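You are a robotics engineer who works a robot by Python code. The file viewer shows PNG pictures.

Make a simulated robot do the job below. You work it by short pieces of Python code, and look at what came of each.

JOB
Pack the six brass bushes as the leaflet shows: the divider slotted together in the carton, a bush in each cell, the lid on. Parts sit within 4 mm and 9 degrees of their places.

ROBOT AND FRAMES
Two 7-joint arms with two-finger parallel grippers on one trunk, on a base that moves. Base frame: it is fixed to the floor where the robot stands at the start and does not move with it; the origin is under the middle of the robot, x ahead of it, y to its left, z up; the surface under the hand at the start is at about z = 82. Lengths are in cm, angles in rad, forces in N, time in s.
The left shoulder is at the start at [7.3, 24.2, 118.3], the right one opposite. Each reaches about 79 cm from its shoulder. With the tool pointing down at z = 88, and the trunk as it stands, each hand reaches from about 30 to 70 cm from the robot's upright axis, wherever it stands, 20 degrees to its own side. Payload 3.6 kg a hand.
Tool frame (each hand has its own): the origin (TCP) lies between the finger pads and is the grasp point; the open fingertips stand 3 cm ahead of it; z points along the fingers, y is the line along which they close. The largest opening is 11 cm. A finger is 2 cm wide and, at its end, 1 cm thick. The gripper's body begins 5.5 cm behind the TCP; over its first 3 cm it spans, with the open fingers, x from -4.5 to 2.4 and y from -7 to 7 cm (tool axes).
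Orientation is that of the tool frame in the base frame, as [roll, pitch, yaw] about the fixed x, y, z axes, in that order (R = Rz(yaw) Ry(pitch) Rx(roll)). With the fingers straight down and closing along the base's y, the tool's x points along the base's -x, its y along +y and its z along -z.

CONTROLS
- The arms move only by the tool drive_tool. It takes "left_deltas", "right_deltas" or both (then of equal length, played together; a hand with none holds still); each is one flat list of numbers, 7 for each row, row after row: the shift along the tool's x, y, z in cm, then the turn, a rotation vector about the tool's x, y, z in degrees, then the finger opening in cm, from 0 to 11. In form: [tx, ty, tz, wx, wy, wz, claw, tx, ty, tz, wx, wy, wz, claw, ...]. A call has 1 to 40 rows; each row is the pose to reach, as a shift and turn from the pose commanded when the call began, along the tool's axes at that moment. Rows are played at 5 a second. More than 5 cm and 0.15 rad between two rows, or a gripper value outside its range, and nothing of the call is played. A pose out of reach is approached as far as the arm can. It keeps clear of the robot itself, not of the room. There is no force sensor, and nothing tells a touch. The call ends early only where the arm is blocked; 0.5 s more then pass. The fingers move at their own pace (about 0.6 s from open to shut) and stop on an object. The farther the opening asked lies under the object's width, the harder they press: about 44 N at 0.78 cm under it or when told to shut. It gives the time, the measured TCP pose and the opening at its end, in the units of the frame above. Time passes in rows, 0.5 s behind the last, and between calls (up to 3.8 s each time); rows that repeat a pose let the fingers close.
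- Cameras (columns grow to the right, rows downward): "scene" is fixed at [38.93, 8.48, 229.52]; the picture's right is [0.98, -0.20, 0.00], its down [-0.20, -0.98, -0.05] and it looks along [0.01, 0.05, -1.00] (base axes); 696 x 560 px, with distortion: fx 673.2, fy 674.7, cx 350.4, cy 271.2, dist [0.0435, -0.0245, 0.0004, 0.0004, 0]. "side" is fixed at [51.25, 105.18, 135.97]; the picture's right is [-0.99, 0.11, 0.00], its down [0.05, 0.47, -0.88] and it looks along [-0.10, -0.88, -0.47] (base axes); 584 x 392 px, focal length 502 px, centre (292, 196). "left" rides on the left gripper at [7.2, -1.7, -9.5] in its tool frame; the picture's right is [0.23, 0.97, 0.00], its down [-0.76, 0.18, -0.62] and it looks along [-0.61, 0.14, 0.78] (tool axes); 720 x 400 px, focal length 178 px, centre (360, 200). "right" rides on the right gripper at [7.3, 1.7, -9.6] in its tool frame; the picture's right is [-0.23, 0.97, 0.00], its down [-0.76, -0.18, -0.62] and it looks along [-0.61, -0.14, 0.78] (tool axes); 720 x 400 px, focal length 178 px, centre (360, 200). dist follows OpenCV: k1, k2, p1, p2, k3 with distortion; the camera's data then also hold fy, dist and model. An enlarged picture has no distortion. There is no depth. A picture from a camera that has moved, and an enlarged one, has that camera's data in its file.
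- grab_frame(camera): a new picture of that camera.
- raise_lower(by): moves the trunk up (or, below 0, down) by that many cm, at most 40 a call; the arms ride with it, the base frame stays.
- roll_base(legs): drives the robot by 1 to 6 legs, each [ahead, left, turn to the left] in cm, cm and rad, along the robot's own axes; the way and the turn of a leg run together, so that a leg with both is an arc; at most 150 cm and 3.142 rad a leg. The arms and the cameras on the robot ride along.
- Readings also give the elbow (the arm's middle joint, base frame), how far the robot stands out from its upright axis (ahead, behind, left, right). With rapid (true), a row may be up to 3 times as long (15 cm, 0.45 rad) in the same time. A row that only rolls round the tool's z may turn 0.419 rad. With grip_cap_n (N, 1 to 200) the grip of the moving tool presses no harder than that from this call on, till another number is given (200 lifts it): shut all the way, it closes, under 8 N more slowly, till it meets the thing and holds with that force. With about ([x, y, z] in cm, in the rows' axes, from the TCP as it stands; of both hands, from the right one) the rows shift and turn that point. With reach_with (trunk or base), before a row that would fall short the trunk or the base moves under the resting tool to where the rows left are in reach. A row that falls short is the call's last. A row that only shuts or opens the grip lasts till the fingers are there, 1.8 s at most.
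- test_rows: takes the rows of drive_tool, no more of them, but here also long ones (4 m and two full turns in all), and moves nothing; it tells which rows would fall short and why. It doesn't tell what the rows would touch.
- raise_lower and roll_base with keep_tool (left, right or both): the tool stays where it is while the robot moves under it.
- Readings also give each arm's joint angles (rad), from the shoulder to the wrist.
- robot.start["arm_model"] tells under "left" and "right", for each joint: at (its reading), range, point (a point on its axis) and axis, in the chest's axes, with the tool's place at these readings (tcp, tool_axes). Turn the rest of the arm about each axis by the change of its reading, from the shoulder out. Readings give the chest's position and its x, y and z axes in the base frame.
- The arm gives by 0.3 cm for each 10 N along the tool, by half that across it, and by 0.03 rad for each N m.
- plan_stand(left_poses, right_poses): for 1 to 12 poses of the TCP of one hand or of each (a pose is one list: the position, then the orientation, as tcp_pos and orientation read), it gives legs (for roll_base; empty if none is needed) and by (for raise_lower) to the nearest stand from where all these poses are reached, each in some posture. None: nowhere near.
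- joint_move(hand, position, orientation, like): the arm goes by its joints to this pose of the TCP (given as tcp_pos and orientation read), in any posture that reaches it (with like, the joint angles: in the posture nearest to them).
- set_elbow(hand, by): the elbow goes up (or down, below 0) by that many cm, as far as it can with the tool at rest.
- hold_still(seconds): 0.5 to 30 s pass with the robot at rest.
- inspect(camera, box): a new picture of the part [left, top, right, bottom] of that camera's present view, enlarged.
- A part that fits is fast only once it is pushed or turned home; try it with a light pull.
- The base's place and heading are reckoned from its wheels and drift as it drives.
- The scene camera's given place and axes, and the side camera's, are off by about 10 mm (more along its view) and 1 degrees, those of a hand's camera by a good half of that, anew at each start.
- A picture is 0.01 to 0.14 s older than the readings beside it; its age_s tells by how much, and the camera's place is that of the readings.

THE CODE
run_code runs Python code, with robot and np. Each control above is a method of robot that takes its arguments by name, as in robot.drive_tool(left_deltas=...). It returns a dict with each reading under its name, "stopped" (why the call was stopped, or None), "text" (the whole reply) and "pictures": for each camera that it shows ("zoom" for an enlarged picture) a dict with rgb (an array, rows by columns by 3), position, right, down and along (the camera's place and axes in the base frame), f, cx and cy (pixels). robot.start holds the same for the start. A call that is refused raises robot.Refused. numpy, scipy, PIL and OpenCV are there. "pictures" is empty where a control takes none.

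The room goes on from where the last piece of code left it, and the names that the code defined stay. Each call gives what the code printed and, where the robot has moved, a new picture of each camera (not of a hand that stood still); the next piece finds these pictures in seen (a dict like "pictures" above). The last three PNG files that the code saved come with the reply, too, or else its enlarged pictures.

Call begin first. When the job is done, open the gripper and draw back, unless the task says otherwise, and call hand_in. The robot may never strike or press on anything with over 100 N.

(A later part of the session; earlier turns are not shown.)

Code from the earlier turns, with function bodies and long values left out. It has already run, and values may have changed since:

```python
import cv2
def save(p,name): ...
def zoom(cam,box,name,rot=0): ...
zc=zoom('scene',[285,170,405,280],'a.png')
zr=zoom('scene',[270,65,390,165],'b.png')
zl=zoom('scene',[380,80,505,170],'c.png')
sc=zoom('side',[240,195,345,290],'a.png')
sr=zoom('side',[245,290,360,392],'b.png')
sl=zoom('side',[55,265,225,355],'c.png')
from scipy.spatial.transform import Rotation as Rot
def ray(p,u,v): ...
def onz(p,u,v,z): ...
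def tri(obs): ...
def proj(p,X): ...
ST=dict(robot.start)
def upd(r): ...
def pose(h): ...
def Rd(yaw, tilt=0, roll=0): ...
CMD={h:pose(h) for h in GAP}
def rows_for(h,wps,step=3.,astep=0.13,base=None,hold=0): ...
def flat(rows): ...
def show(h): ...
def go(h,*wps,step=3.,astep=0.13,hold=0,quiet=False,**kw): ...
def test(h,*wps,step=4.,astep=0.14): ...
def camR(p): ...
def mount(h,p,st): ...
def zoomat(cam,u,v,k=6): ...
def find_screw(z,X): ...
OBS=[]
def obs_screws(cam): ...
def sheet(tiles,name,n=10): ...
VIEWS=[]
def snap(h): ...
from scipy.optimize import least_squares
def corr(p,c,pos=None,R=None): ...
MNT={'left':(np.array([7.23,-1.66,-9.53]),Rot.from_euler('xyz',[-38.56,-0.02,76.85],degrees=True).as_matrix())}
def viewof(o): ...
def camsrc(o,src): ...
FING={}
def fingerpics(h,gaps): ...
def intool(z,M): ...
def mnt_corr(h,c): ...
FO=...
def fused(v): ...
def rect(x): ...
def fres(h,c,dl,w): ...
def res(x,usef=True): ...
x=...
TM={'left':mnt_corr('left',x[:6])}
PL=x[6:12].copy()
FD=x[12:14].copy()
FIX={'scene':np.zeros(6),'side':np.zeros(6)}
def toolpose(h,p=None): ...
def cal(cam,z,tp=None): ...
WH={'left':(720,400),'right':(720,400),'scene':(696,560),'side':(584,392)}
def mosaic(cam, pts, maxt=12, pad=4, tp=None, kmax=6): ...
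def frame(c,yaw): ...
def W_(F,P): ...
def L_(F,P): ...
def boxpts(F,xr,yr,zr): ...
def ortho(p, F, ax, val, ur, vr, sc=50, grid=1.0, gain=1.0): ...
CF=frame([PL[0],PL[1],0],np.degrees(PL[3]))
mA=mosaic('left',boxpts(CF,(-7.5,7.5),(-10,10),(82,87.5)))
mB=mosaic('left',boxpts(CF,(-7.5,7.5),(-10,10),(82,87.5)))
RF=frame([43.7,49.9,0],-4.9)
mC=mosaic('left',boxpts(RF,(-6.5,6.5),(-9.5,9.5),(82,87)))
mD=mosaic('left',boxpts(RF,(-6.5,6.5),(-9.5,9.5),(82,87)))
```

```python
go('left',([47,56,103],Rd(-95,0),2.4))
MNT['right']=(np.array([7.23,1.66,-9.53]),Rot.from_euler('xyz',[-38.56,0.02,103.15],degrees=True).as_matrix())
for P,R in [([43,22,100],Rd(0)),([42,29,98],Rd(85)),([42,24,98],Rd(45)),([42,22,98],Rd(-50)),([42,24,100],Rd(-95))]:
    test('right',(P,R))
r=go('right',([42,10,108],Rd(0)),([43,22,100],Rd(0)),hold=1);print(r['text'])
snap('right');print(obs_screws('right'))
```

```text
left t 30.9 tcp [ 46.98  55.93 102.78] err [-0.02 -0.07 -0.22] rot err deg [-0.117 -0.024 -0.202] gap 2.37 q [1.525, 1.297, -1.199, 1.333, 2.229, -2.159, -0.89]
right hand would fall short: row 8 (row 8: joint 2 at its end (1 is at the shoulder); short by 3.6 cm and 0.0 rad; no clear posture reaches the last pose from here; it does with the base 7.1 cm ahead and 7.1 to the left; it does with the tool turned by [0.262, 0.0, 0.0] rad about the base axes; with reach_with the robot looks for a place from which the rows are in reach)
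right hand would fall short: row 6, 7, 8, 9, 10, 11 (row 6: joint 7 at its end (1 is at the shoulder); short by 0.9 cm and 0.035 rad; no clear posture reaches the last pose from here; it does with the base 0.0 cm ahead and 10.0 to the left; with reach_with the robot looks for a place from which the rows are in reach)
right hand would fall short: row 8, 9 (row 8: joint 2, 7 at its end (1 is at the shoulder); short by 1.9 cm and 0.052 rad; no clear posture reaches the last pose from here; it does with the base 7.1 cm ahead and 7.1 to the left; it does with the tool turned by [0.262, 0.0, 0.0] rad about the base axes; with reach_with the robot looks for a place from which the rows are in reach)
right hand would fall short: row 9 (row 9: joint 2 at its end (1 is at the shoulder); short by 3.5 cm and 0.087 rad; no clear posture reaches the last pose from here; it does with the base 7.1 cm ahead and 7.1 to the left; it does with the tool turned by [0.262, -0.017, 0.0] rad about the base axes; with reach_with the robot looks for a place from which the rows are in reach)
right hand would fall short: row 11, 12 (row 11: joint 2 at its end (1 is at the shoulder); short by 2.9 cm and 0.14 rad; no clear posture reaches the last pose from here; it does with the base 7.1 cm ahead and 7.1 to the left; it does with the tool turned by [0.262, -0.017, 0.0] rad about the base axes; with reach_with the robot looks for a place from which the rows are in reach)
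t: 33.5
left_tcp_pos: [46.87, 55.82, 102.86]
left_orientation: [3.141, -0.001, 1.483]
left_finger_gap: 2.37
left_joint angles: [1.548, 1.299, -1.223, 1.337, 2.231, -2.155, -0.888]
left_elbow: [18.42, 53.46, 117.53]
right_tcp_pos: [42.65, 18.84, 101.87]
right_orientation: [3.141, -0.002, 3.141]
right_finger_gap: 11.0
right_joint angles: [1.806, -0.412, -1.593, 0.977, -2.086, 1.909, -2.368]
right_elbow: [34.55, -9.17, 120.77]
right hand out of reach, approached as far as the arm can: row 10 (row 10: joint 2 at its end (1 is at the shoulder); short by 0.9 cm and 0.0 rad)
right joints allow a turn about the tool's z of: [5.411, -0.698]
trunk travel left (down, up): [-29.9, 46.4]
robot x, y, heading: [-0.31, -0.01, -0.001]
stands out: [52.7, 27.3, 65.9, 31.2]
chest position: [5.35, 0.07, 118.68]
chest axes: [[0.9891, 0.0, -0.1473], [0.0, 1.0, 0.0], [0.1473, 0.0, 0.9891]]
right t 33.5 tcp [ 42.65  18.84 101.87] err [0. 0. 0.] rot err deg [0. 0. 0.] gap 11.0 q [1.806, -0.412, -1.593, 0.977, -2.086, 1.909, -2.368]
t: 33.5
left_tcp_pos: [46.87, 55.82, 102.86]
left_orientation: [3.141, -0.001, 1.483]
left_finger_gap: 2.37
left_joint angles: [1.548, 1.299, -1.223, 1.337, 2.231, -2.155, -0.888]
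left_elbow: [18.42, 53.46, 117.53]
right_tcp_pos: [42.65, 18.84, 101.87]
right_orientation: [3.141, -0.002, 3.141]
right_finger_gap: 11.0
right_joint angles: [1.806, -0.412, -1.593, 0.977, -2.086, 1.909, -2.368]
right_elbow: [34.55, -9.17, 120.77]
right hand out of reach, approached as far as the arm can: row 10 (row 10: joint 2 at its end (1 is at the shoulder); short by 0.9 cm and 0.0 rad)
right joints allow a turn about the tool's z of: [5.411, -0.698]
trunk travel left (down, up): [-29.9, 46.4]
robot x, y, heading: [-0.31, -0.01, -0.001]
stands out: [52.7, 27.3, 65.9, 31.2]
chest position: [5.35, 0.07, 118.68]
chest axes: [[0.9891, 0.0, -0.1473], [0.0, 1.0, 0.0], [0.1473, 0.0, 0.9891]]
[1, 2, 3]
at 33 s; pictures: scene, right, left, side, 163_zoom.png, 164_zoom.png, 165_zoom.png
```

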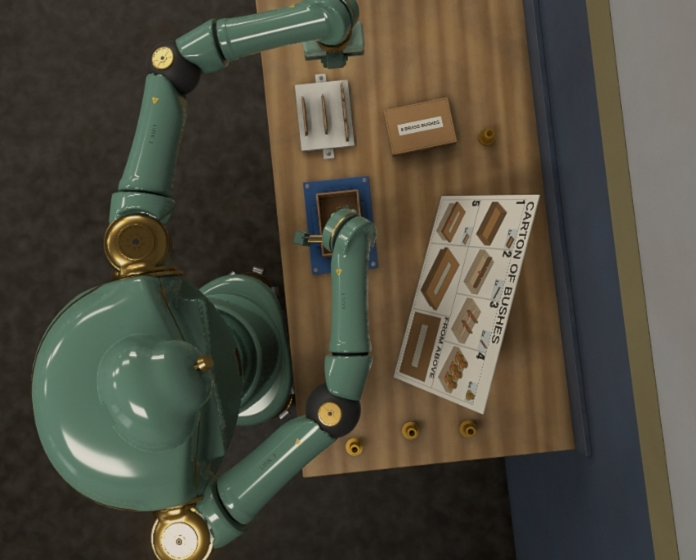

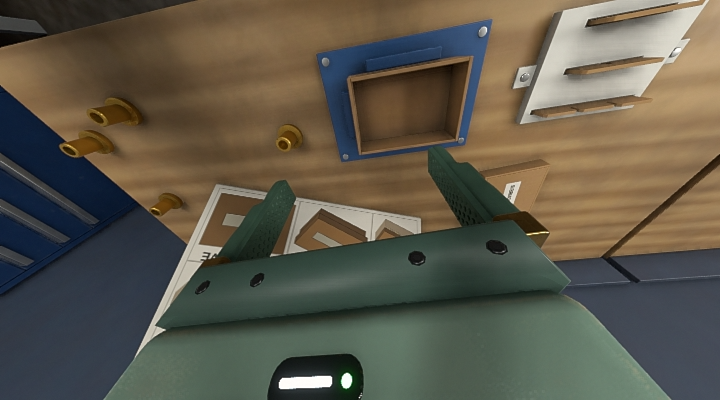

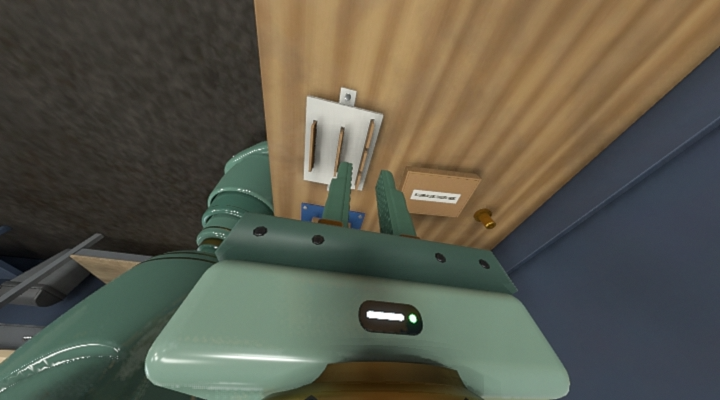

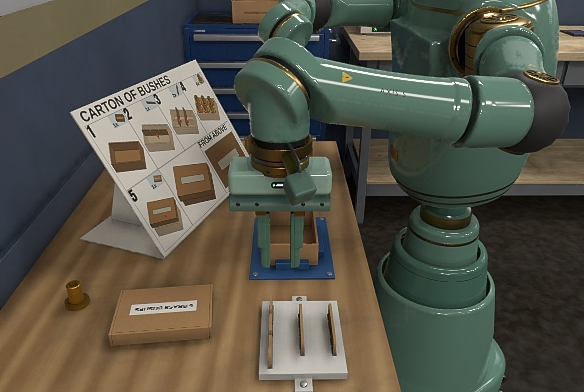

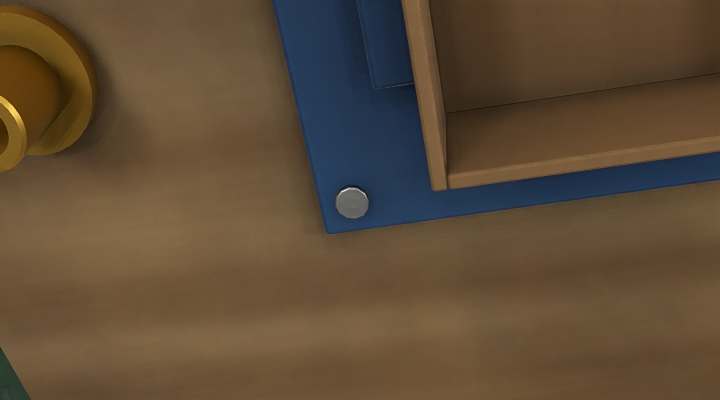

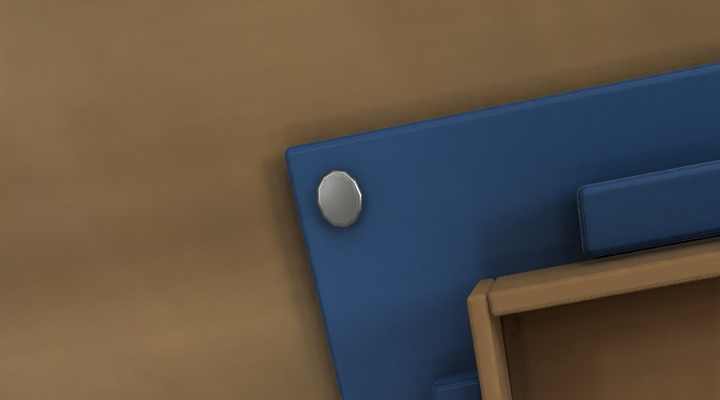

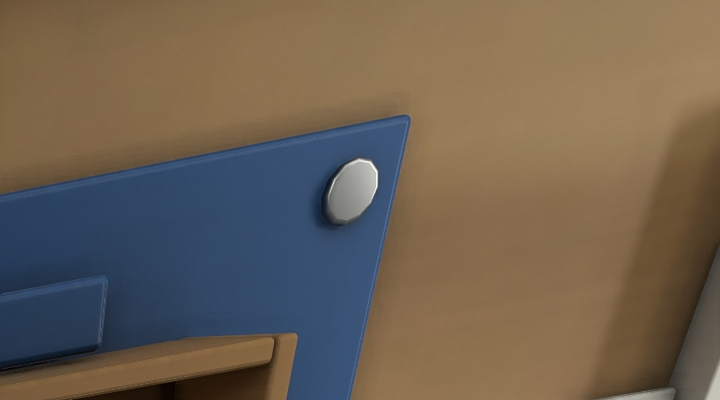

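```python
def reach(h,*wps,step=4.,astep=0.14):
    rows,end,g=rows_for(h,wps,step,astep);t=robot.test_rows(**{h+'_deltas':flat(rows)})['text']
    if 'every row' not in t: print(t)
    return 'every row' in t
for P,R in [([42,14,98],Rd(25,0)),([40,15,99],Rd(-40,0)),([41,17,101],Rd(-20,-15,-15)),([38,14,97],Rd(10,10,-15)),([42,13,104],Rd(0,0,0))]:
    if reach('right',(P,R)):
        go('right',(P,R),hold=1);snap('right');print(obs_screws('right'),mount('right',VIEWS[-1]['p'],ST))
fingerpics('right',[11,6,2])
for g,n in zip([11,6,2],'abc'):
    save(np.vstack([z['rgb'] for z in FING['right',g][2]]),n+'.png')
```

```text
right t 34.8 tcp [41.91 13.91 97.97] err [-0.09 -0.09 -0.03] rot err deg [ 0.128 -0.193  0.072] gap 11.0 q [1.745, -0.215, -1.639, 1.293, -2.1, 1.815, -2.644]
[1, 2, 3] (array([ 7.129,  1.582, -9.628]), array([-38.602,   0.058, 103.045]))
right t 36.9 tcp [40.11 14.88 98.99] err [ 0.11 -0.12 -0.01] rot err deg [ 0.224  0.036 -0.084] gap 11.0 q [1.667, -0.241, -1.515, 1.323, -2.29, 1.981, -1.534]
[1, 2] (array([ 7.232,  1.766, -9.644]), array([-38.634,  -0.039, 102.999]))
right t 39.1 tcp [ 41.1   16.89 101.06] err [ 0.1  -0.11  0.06] rot err deg [-0.02  -0.346 -0.056] gap 11.0 q [1.552, -0.136, -1.346, 1.36, -2.15, 1.752, -1.838]
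[1, 2, 3] (array([ 7.4  ,  1.739, -9.559]), array([-38.518,  -0.054, 103.202]))
right t 40.9 tcp [38.07 13.81 96.95] err [ 0.07 -0.19 -0.05] rot err deg [-0.003 -0.377 -0.009] gap 11.0 q [1.592, -0.03, -1.553, 1.735, -2.358, 1.614, -2.046]
[1, 2, 3] (array([ 7.287,  1.834, -9.634]), array([-38.459,   0.113, 103.104]))
right t 42.2 tcp [ 42.03  12.99 104.15] err [ 0.03 -0.01  0.15] rot err deg [ 0.091 -0.114  0.149] gap 11.0 q [1.833, -0.182, -1.538, 1.323, -2.114, 1.967, -2.278]
[1, 2] (array([ 7.237,  1.664, -9.622]), array([-38.55 ,  -0.05 , 103.321]))
11 11.0
6 5.97
2 1.99
at 45 s; pictures: scene, right, side, a.png, b.png, c.png
```

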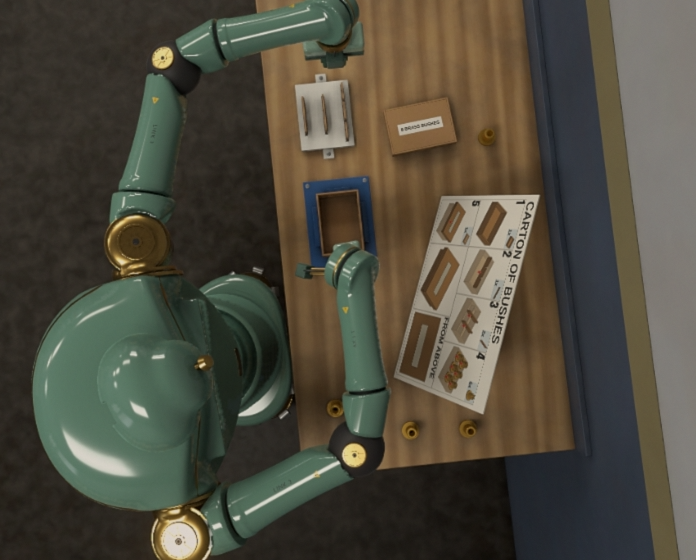

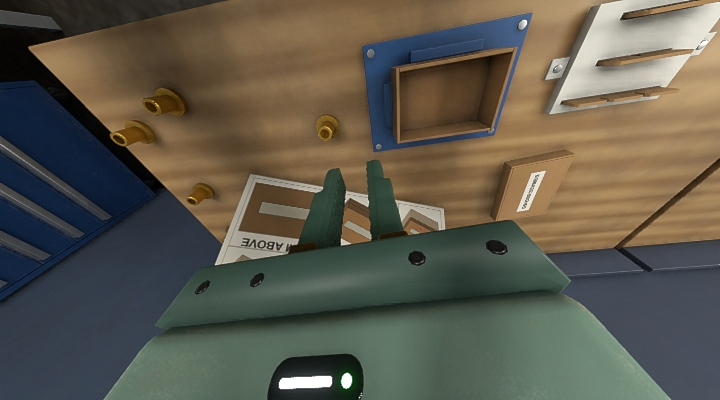

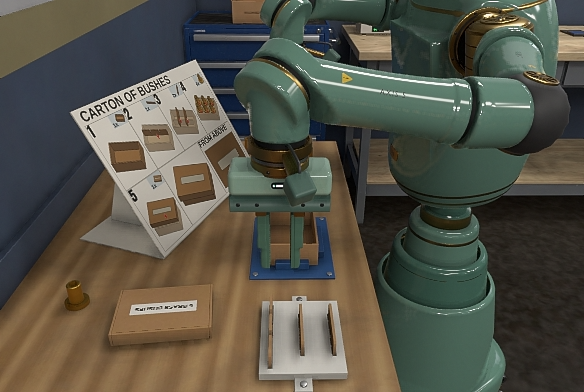

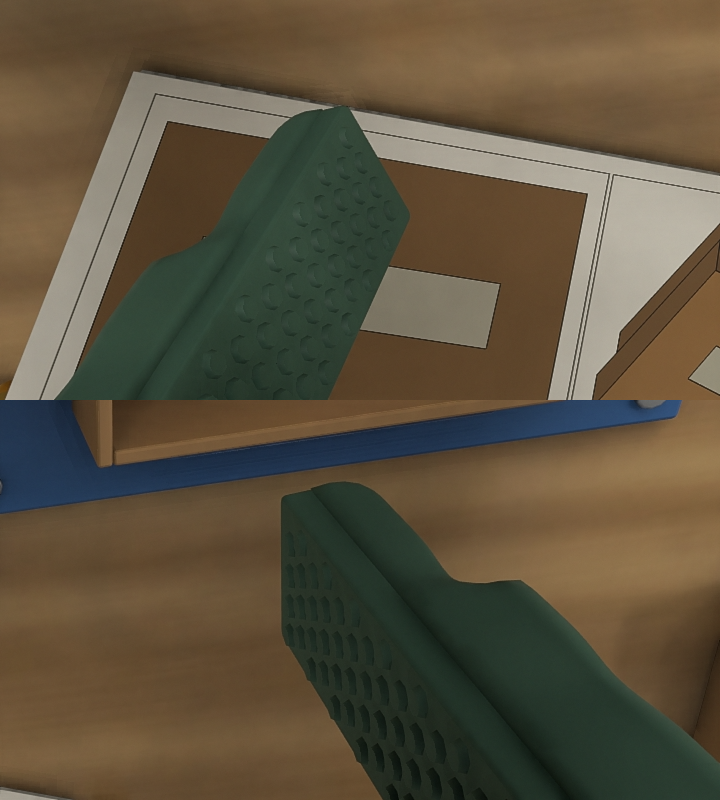

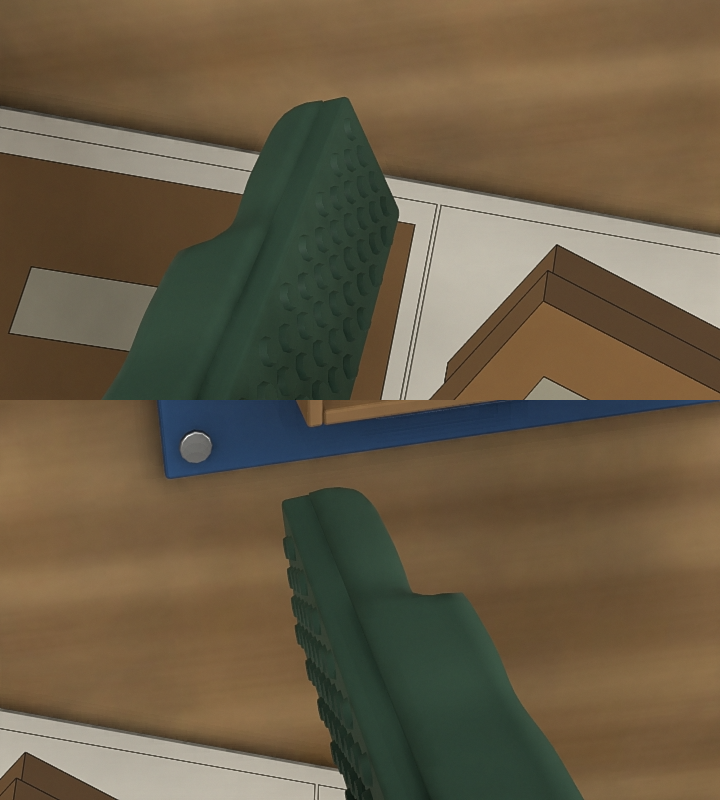

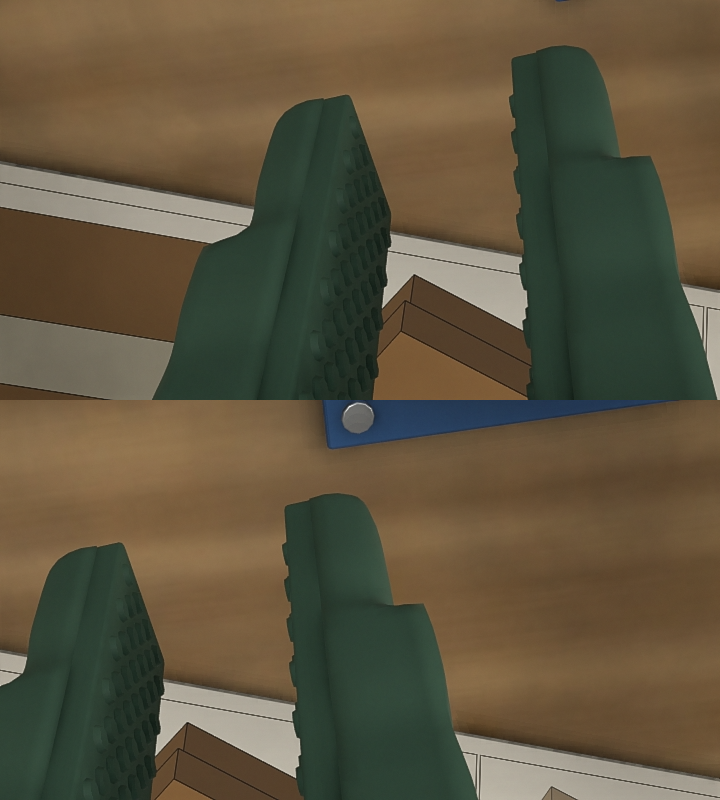

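```python
FO['right']=[(11,0,1,-1,(347,105)),(11,0,-1,-1,(410,214)),(11,1,1,1,(282,96)),(11,1,-1,1,(283,238)),(6,0,1,-1,(347,96)),(6,0,-1,-1,(399,212)),(6,1,1,1,(282,101)),
(2,0,1,-1,(349,94)),(2,0,-1,-1,(391,214)),(2,0,1,1,(512,58)),(2,1,1,-1,(122,142)),(2,1,-1,-1,(164,262)),(2,1,1,1,(285,106))]
HO=[o for o in OBS if o[0] in('left','right') and np.linalg.norm(viewof(o)['p']['position']-o[2]['position'])<0.3]
VI=[[id(a) for a in VIEWS].index(id(viewof(o))) for o in HO];FU=[fused(v) for v in VIEWS]
def res2(x):
    P=rect(x[12:18]);out=[];M={'left':mnt_corr('left',x[:6]),'right':mnt_corr('right',x[6:12])};pv=x[20:].reshape(-1,6)
    for o,i in zip(HO,VI):
        t,R=FU[i];t=t+pv[i,:3];R=Rot.from_rotvec(pv[i,3:]).as_matrix()@R;m=M[o[0]]
        out+=list((proj(intool(o[2],(t+R@m[0],R@m[1])),P[o[1]])[0]-o[3])/.6)
    out+=list((pv/np.array([.045]*3+[.001]*3)).ravel())
    out+=list(np.array(fres('left',x[:6],x[18],x[19]))/0.02)+list(np.array(fres('right',x[6:12],x[18],x[19]))/0.02)
    return np.array(out)
s=least_squares(res2,np.r_[x[:6],np.zeros(6),PL,FD,np.zeros(6*len(VIEWS))]);y=s.x;sd=np.sqrt(np.diag(np.linalg.inv(s.jac.T@s.jac)))
print(y[:20],np.degrees(y[15]),'cost',2*s.cost,len(s.fun)-len(y));print(sd[:20]);print(y[20:].reshape(-1,6)[:,:3])
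TM={'left':mnt_corr('left',y[:6]),'right':mnt_corr('right',y[6:12])};PL=y[12:18].copy();SCR=rect(PL);CF=frame([PL[0],PL[1],0],np.degrees(PL[3]))
print(TM['left'][0],TM['right'][0])
# fixed cameras: screws + tie points seen in both, + rack corners
ties=[((150,112),(465,318),zr,sr,W_(RF,[-6.36,7.81,83.35])),((447,83),(124,322),zr,sr,W_(RF,[5.48,7.81,83.35])),((485,450),(138,43),zr,sr,W_(RF,[5.48,-7.0,83.35])),((339,498),(279,34),zr,sr,W_(RF,[-.43,-8.24,82.55]))]
ties+=[(a,b,zc,sc,W_(CF,P)) for a,b,P in[((200,121),(399,201),[-4.63,6.86,86.87]),((414,99),(183,202),[4.63,6.86,86.87]),((447,408),(190,49),[4.63,-6.86,86.87]),((231,430),(380,53),[-4.63,-6.86,86.87])]]
free=[((19,198),(540,250),zl,sl),((374,127),(183,277),zl,sl),((428,372),(226,128),zl,sl),((68,445),(541,108),zl,sl),((609,326),(62,106),zl,sl)]
def res3(x):
    c={'scene':x[:6],'side':x[6:12]};out=[]
    for o in OBS:
        if o[0] in c: out+=list((proj(corr(o[2],c[o[0]]),SCR[o[1]])[0]-o[3])/.7)
    for a,b,pa,pb,X in ties+[f+(x[12+3*i:15+3*i],) for i,f in enumerate(free)]:
        out+=list((proj(corr(pa,c['scene']),X)[0]-a)/2)+list((proj(corr(pb,c['side']),X)[0]-b)/2)
    return np.r_[out,x[:12]/np.array([1,1,2,.017,.017,.017]*2)]
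s=least_squares(res3,np.r_[np.zeros(12),np.tile([60,45,85.],5)]);print(s.x[:12],s.fun);print(s.x[12:].reshape(-1,3))
FIX={'scene':s.x[:6].copy(),'side':s.x[6:12].copy()};LIDC=s.x[12:24].reshape(4,3);print([np.linalg.norm(LIDC[i]-LIDC[i-1]) for i in range(4)])
```

```text
[-0.359  0.119 -1.375  0.001 -0.004 -0.     0.371  0.009  0.287  0.005 -0.002  0.005 42.215 25.41  82.399 -0.087  6.532  9.548  0.084  0.964] -4.968499738025375 cost 57.370977127326825 118
[0.021 0.018 0.03  0.001 0.001 0.001 0.021 0.02  0.029 0.001 0.001 0.001 0.016 0.015 0.058 0.001 0.014 0.019 0.007 0.005]
[[-0.018 -0.007  0.036]
 [ 0.012  0.005 -0.02 ]
 [-0.096  0.013  0.001]
 [-0.044 -0.033  0.004]
 [ 0.049 -0.023 -0.019]
 [ 0.004 -0.007  0.037]
 [-0.052  0.016  0.001]
 [ 0.023 -0.016  0.05 ]
 [ 0.006  0.034 -0.018]
 [ 0.043 -0.004 -0.017]
 [ 0.016 -0.042 -0.009]
 [ 0.018  0.03   0.001]
 [-0.002  0.079 -0.004]
 [ 0.041  0.029 -0.006]
 [ 0.002  0.    -0.033]
 [-0.002 -0.075 -0.005]]
[  7.893  -2.183 -10.68 ] [ 6.965  1.979 -9.311]
[ 0.72   0.734 -4.493 -0.003  0.01  -0.014  0.497 -0.768 -0.523 -0.009 -0.003 -0.009] [ 0.482  0.215 -0.593 -0.708  0.466 -1.651 -1.01   1.471  0.588  1.609  0.197  1.207 -1.006 -1.69  -1.317  1.194  1.267 -2.025 -1.193 -0.615  1.086 -2.262
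 -0.057  0.327  0.597 -0.6    0.136 -0.91  -0.106  0.734  0.382 -0.648 -0.512  0.706  0.352  3.201  0.033 -2.819  0.628  3.145  0.477 -5.102 -0.868  0.167
 -0.933 -0.053  0.246 -0.084  0.261  0.03  -0.048  0.016 -0.057 -0.006  0.574 -0.111  0.693  0.04   0.053 -0.021  0.063  0.009  0.72   0.734 -2.247 -0.196
  0.583 -0.834  0.497 -0.768 -0.261 -0.551 -0.173 -0.521]
[[56.447 48.685 84.413]
 [71.198 48.886 84.427]
 [71.429 38.726 84.11 ]
 [56.633 38.526 84.001]
 [78.501 38.806 86.024]]
[np.float64(10.169842261208304), np.float64(14.752981894825755), np.float64(10.16837954361996), np.float64(14.79705435614561)]
at 45 s; pictures: none, as the robot has not moved
```

```python
go('right',([38,-2,106],Rd(0),4))
CMD['left']=(CMD['left'][0]+np.array([-.02,-.15,.04]),Rot.from_rotvec([-.13,-.08,0],degrees=True).as_matrix()@CMD['left'][1])
yawR=-4.9
PLONG=W_(RF,[3.98,0.41,0])
go('left',(PLONG+[0,0,95],Rd(yawR-90),2.0),(PLONG+[0,0,89.8],None,None,1.5),hold=1)
def TF(h):
    t,R=toolpose(h);return (t,R)
def draw(p,polys,col=(0,255,0),im=None):
    im=p['rgb'].copy() if im is None else im
    for P in polys:
        uv=proj(p,P);cv2.polylines(im,[np.round(uv*16).astype(np.int32)],len(P)>2,col,1,cv2.LINE_AA,4)
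    return im
def pads(h,tp=None,gap=None):
    F=TF(h) if tp is None else tp;g=(ST[h+'_finger_gap'] if gap is None else gap)/2
    return [W_(F,[[1,s*g,0],[1,s*g,3],[-1,s*g,3],[-1,s*g,0]]) for s in(-1,1)]
tp=TF('left');print(L_(RF,tp[0]))
mE=mosaic('left',boxpts(RF,(-1,6),(-6.5,7.5),(83,88)));save(draw(mE,pads('left')),'a.png')
save(ortho(mE,RF,'z',85.8,(-1.5,6),(-6.5,7.5),sc=65),'b.png')
```

```text
right t 46.8 tcp [ 37.99  -2.11 106.12] err [-0.01 -0.11  0.12] rot err deg [ 0.206 -0.229  0.149] gap 4.0 q [1.857, 0.312, -1.478, 1.962, -2.073, 2.012, -2.149]
left t 49.5 tcp [47.61 49.86 89.77] err [-0.09  -0.109 -0.03 ] rot err deg [ 0.065  0.086 -0.13 ] gap 1.98 q [1.26, 1.244, -1.26, 1.463, 1.963, -1.714, -0.932]
[ 3.857  0.375 89.723]
at 49 s; pictures: scene, right, left, side, a.png, b.png
```

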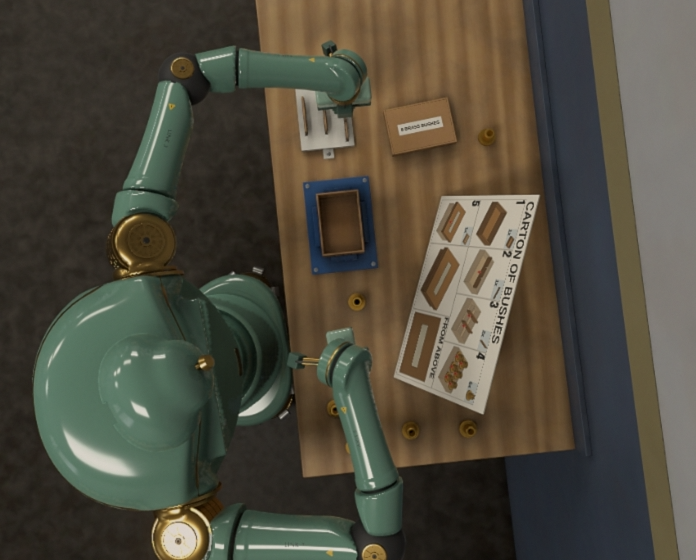

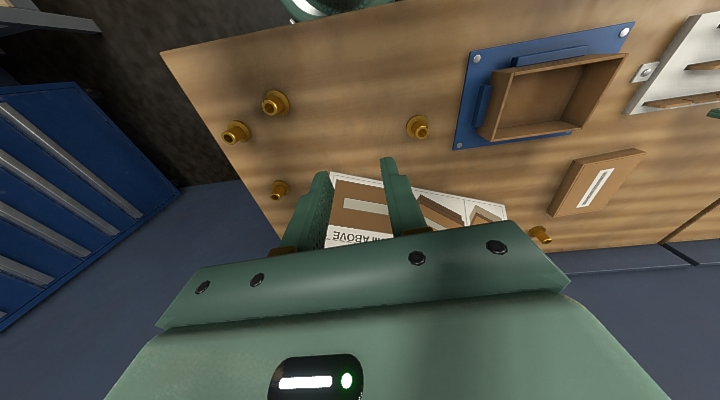

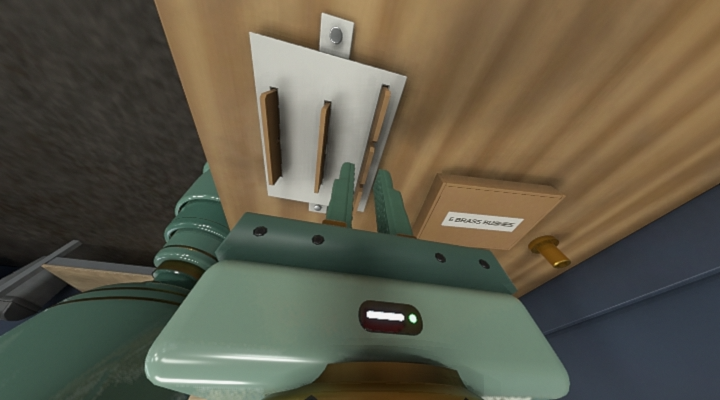

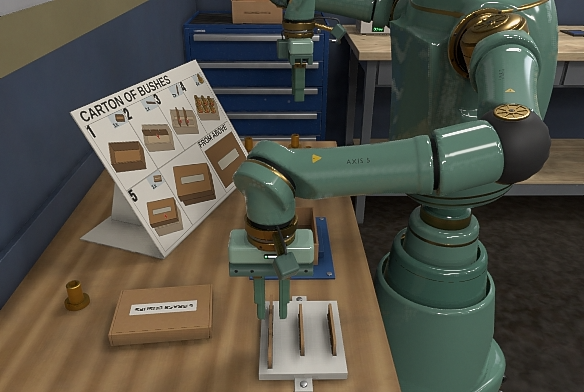

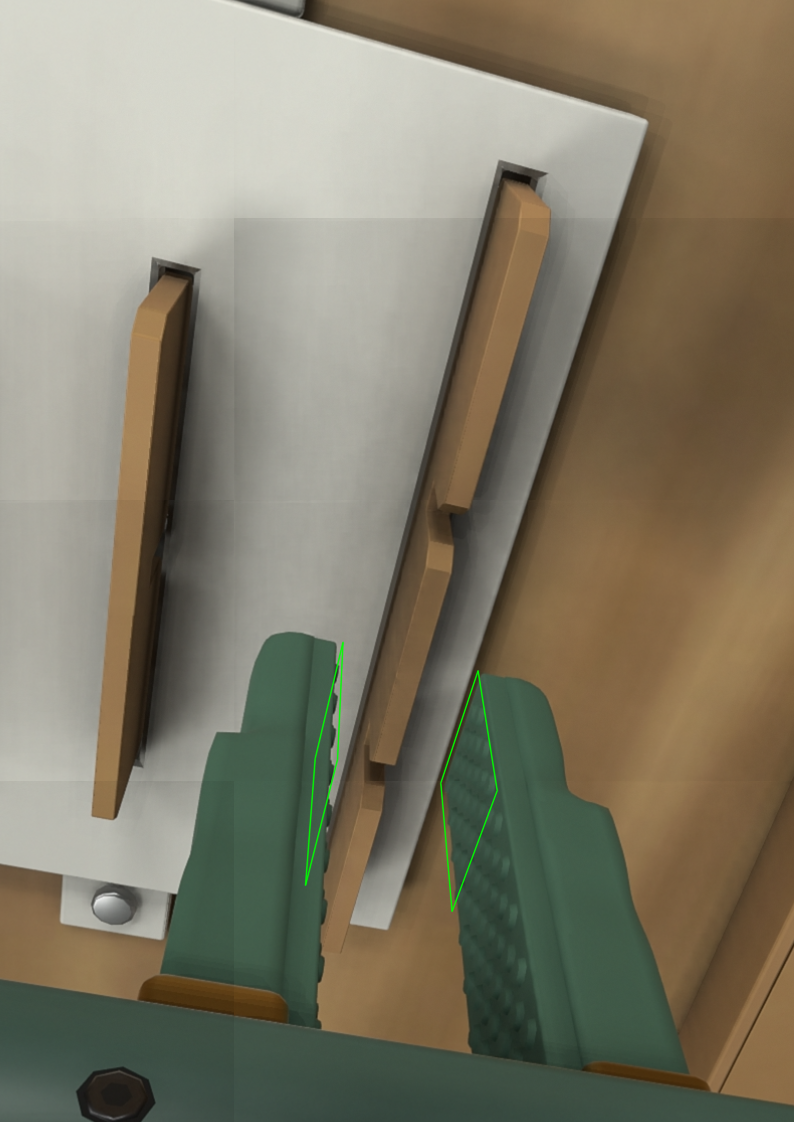

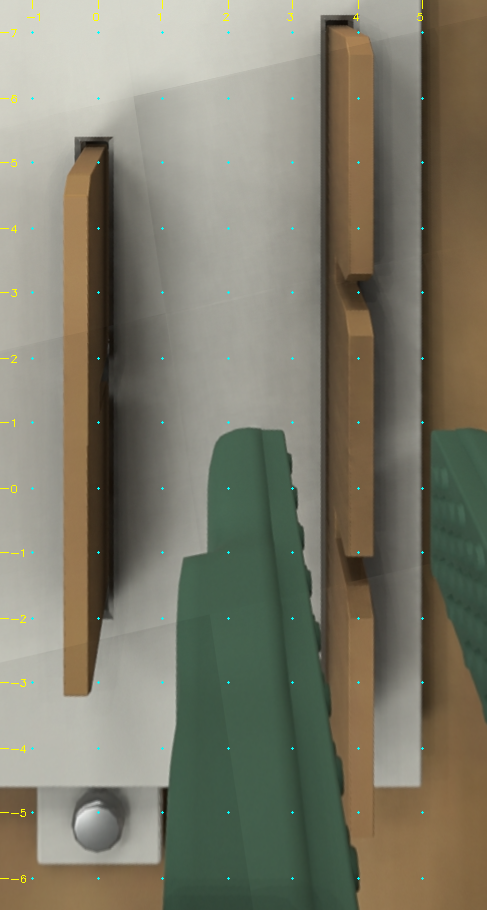

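```python
print(proj(mE,W_(RF,[[5.48,7.81,83.35],[5.48,-7.0,83.35],[-.43,-8.24,82.6]])),'seen (647,122),(388,929),(114,906)')
print(mount('left',seen['left'],ST))
p=robot.grab_frame(camera='left')['pictures']['left'];m,Rm=MNT['left'];Rc=camR(p)@Rm.T;print('cam',L_(RF,p['position']-Rc@m),'tcp',L_(RF,pose('left')[0]),'cmd',L_(RF,CMD['left'][0]))
for o in [[(mC,707,740),(mD,917,61),(mE,647,122)],[(mC,163,628),(mD,587,949),(mE,388,929)],[(mC,140,371),(mD,331,932),(mE,114,906)]]:
    for pr in [(0,1),(0,2),(1,2)]:
        X,e=tri([o[i] for i in pr]);print(pr,L_(RF,X),e)
print(ST['robot x, y, heading'],ST['chest position'])
```

```text
[[641.963 133.202]
 [383.268 937.772]
 [110.191 910.726]] seen (647,122),(388,929),(114,906)
(array([ 7.386, -1.749, -9.44 ]), array([-38.53 ,   0.13 ,  77.002]))
cam [ 3.815  0.456 89.676] tcp [ 3.899  0.294 89.77 ] cmd [ 3.98  0.41 89.8 ]
(0, 1) [ 5.459  7.813 83.407] [0.03, 0.03]
(0, 2) [ 5.563  7.916 83.201] [0.04, 0.04]
(1, 2) [ 5.592  7.933 82.915] [0.0, 0.0]
(0, 1) [ 5.508 -7.001 83.317] [0.03, 0.03]
(0, 2) [ 5.631 -7.026 83.056] [0.05, 0.05]
(1, 2) [ 5.634 -7.186 82.828] [0.0, 0.0]
(0, 1) [-0.428 -8.236 82.638] [0.02, 0.02]
(0, 2) [-0.36  -8.274 82.413] [0.03, 0.03]
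(1, 2) [-0.414 -8.411 82.233] [0.01, 0.01]
[-0.31, -0.01, -0.001] [5.53, -0.01, 118.27]
at 49 s; pictures: none, as the robot has not moved
```

```python
go('left',(W_(RF,[3.98,.41,92]),),(W_(RF,[-6,3,91.5]),None,None),hold=1)
mF=mosaic('left',boxpts(RF,(-6.5,6),(-9,10),(82.3,86)));save(mF,'a.png')
go('left',(W_(RF,[13,3,91.5]),None,None),hold=1)
mG=mosaic('left',boxpts(RF,(-6.5,6),(-9,10),(82.3,86)));save(mG,'b.png')
```

```text
left t 51.1 tcp [37.94 53.38 91.59] err [-0.038 -0.022  0.09 ] rot err deg [0.117 0.024 0.271] gap 1.98 q [1.168, 1.583, -1.264, 1.758, 1.998, -1.583, -1.005]
left t 53.1 tcp [56.74 51.82 91.5 ] err [-0.169  0.041  0.   ] rot err deg [0.012 0.148 0.271] gap 1.98 q [1.442, 0.899, -1.276, 0.848, 1.967, -1.829, -1.148]
at 53 s; pictures: scene, left, side, a.png, b.png
```

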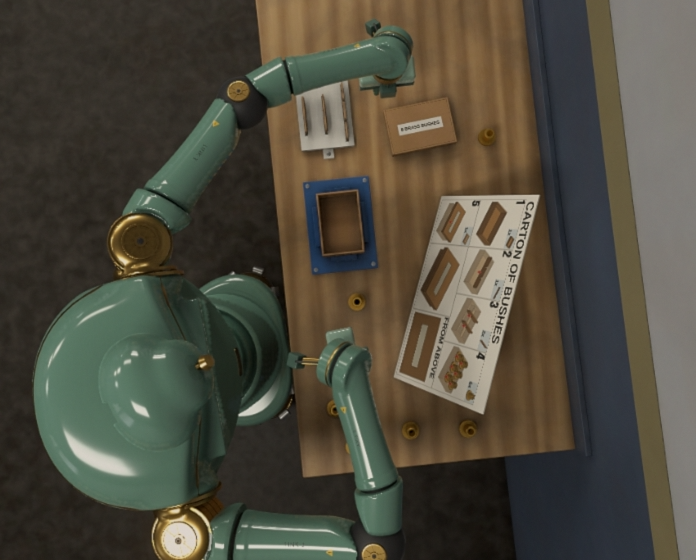

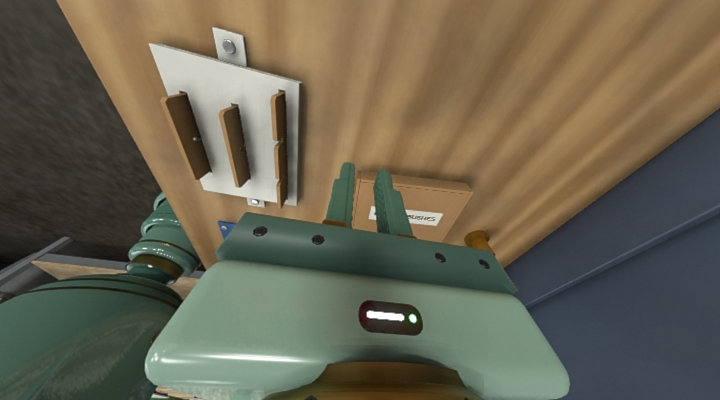

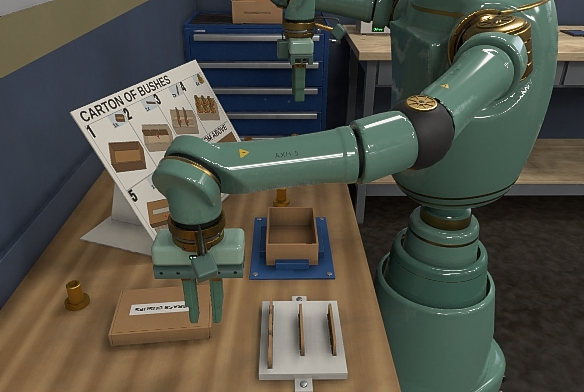

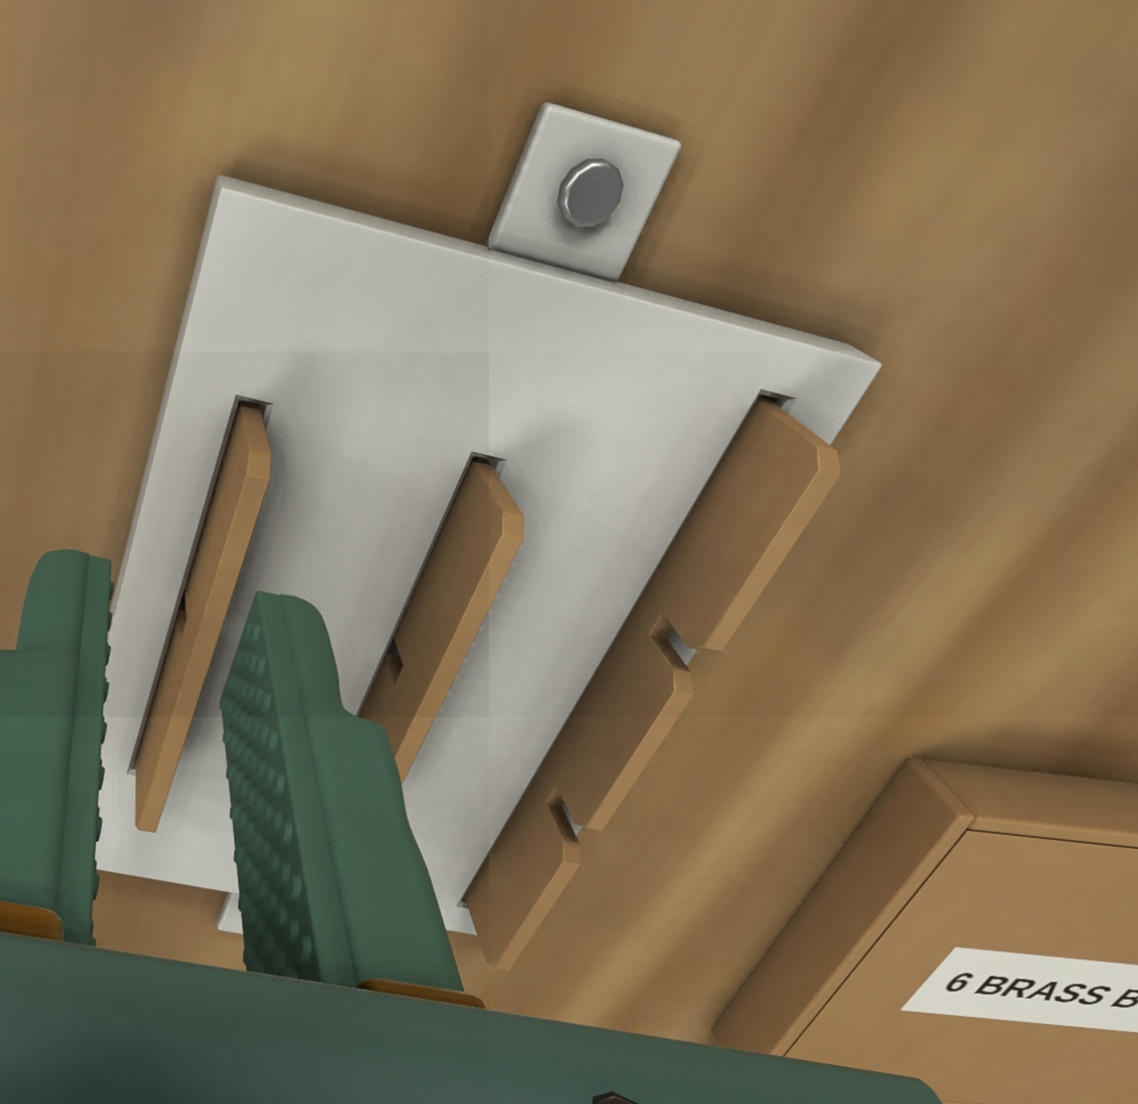

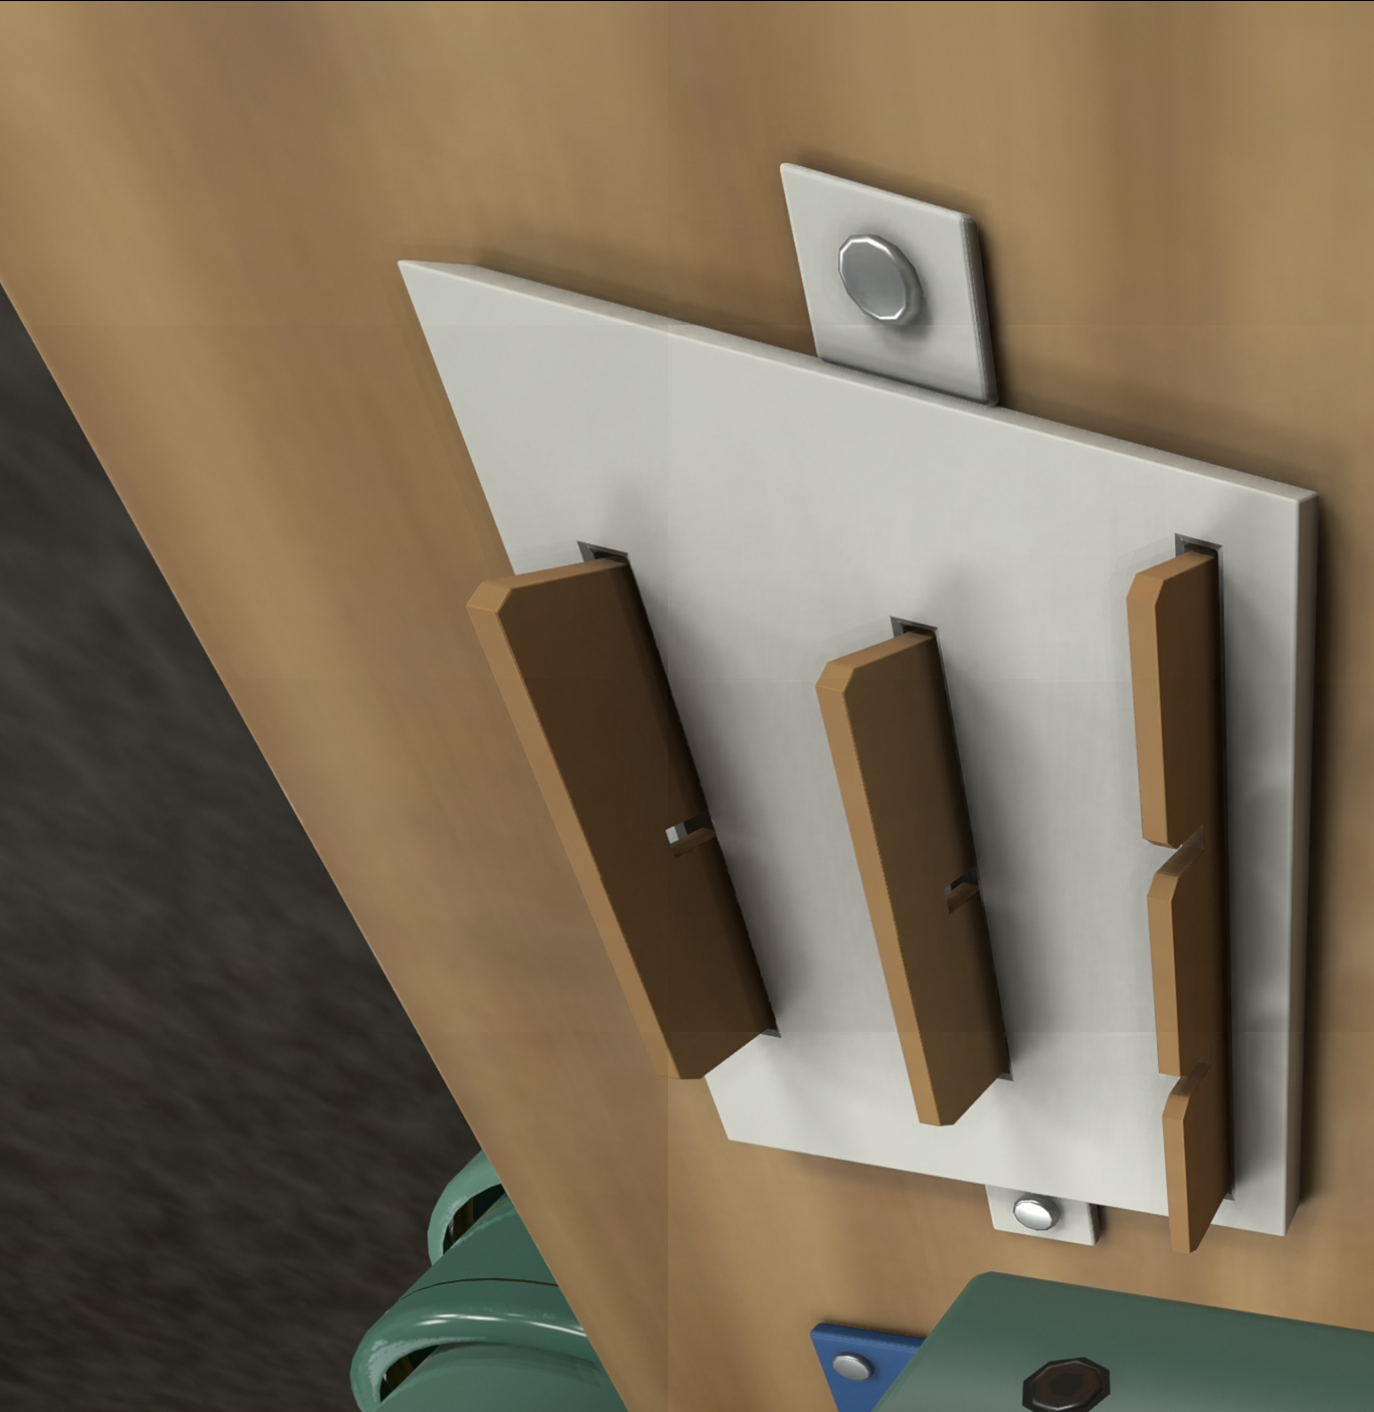

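```python
def shift(p,d):
    q=dict(p);q['position']=p['position']+d[:3];R=Rot.from_rotvec(d[3:6]).as_matrix()@camR(p);q['right'],q['down'],q['along']=R.T;return q
def ba(views,pts,known={},sp=.06,sa=.0015,spx=1.5):
    names=[n for n in pts if n not in known];vn=list(views)
    X0=np.array([tri([(views[v],*uv) for v,uv in pts[n].items()])[0] for n in names]).ravel()
    def f(x):
        d=x[:6*len(vn)].reshape(-1,6);P=dict(zip(names,x[6*len(vn):].reshape(-1,3)));P.update(known);V={v:shift(views[v],d[i]) for i,v in enumerate(vn)}
        return np.r_[(d/np.array([sp]*3+[sa]*3)).ravel(),np.concatenate([(proj(V[v],P[n])[0]-uv)/spx for n in pts for v,uv in pts[n].items()])]
    s=least_squares(f,np.r_[np.zeros(6*len(vn)),X0],loss='soft_l1');d=s.x[:6*len(vn)].reshape(-1,6)
    print('max res',np.abs(s.fun[6*len(vn):]).max().round(1),'shifts',{v:d[i,:3].round(2).tolist() for i,v in enumerate(vn)})
    return {v:shift(views[v],d[i]) for i,v in enumerate(vn)},dict(zip(names,s.x[6*len(vn):].reshape(-1,3)))
V,P=ba(dict(C=mC,D=mD,E=mE,F=mF,G=mG),{
 '++':dict(C=(707,740),D=(917,61),E=(647,122),F=(881,365),G=(1299,500)),
 '+-':dict(C=(163,628),D=(587,949),E=(388,929),G=(1284,1235)),
 '--':dict(C=(227,76),D=(76,838),G=(728,1139)),
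 '-+':dict(C=(941,272),F=(219,187),G=(398,263)),
 's-':dict(C=(140,371),D=(331,932),E=(114,906),G=(1036,1211)),
 's+':dict(C=(845,539),F=(591,192),G=(879,278)),
 'p3':dict(D=(86,1119),G=(853,1367)),
 'Ltop':dict(D=(828,120),E=(520,231),F=(817,468),G=(1127,597)),
 'Mtop':dict(D=(474,233),E=(133,334),F=(502,533),G=(816,685)),
 'Ntop':dict(D=(166,143),F=(247,474),G=(466,604))},known={'p3':SCR[3]})
for n in P: print(n,L_(RF,P[n]))
zt=np.mean([P[n][2] for n in('Ltop','Mtop','Ntop')])
save(np.hstack([ortho(V[m],RF,'z',zt,(-5.5,5),(-6.5,7.5),sc=55) for m in 'DEG']),'a.png')
```

```text
max res 2.4 shifts {'C': [-0.03, 0.05, -0.07], 'D': [0.03, 0.04, -0.08], 'E': [-0.02, 0.02, 0.01], 'F': [-0.01, 0.04, 0.0], 'G': [0.03, -0.01, -0.03]}
++ [ 5.559  7.956 83.068]
+- [ 5.561 -6.976 83.054]
-- [-6.371 -6.979 83.076]
-+ [-6.405  7.912 83.019]
s- [-0.414 -8.221 82.395]
s+ [-0.402  9.18  82.438]
Ltop [ 3.913  6.639 85.469]
Mtop [-0.579  4.418 85.459]
Ntop [-5.081  4.393 85.454]
at 53 s; pictures: a.png
```

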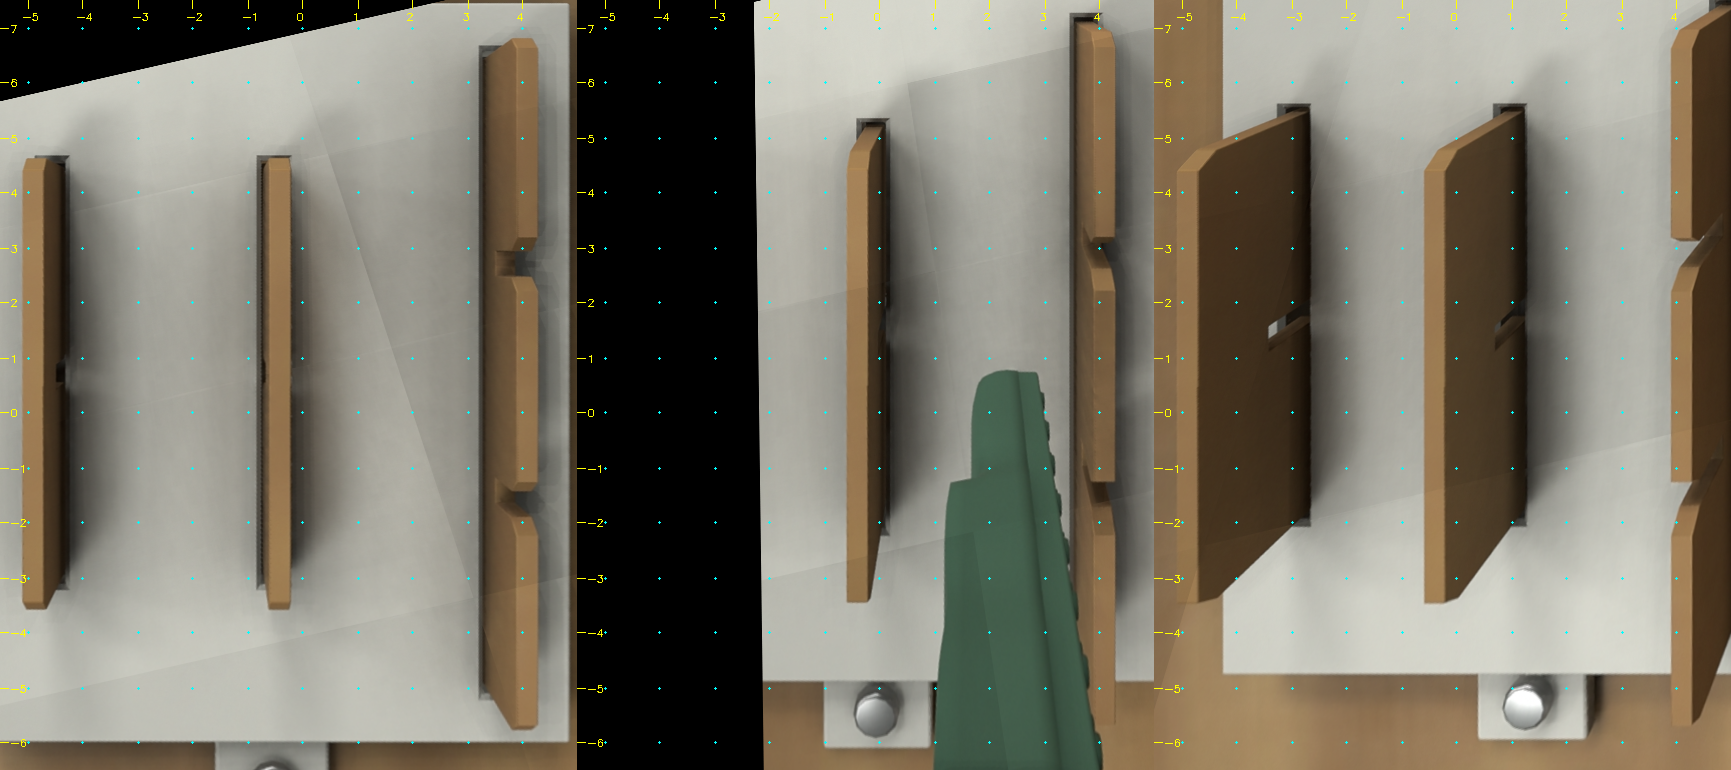

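```python
ZT=85.46
PLONG=W_(RF,[4.10,0.475,0])
go('left',(PLONG+[0,0,91.5],Rd(yawR-90),2.0),(PLONG+[0,0,88.5],None,None,1.5),(PLONG+[0,0,86.66],None,None,.7),hold=1)
tp=TF('left');print(L_(RF,tp[0]))
mE2=mosaic('left',boxpts(RF,(-1,6),(-6.5,8.5),(83,87)));save(mE2,'a.png')
save(ortho(mE2,RF,'z',ZT,(-1.5,6),(-6.5,7.5),sc=65),'b.png')
```

```text
left t 55.3 tcp [47.72 50.02 86.61] err [-0.106 -0.003 -0.05 ] rot err deg [0.127 0.139 0.271] gap 1.98 q [1.22, 1.216, -1.29, 1.415, 1.915, -1.621, -0.977]
[ 3.962  0.502 86.633]
at 55 s; pictures: scene, left, side, a.png, b.png
```

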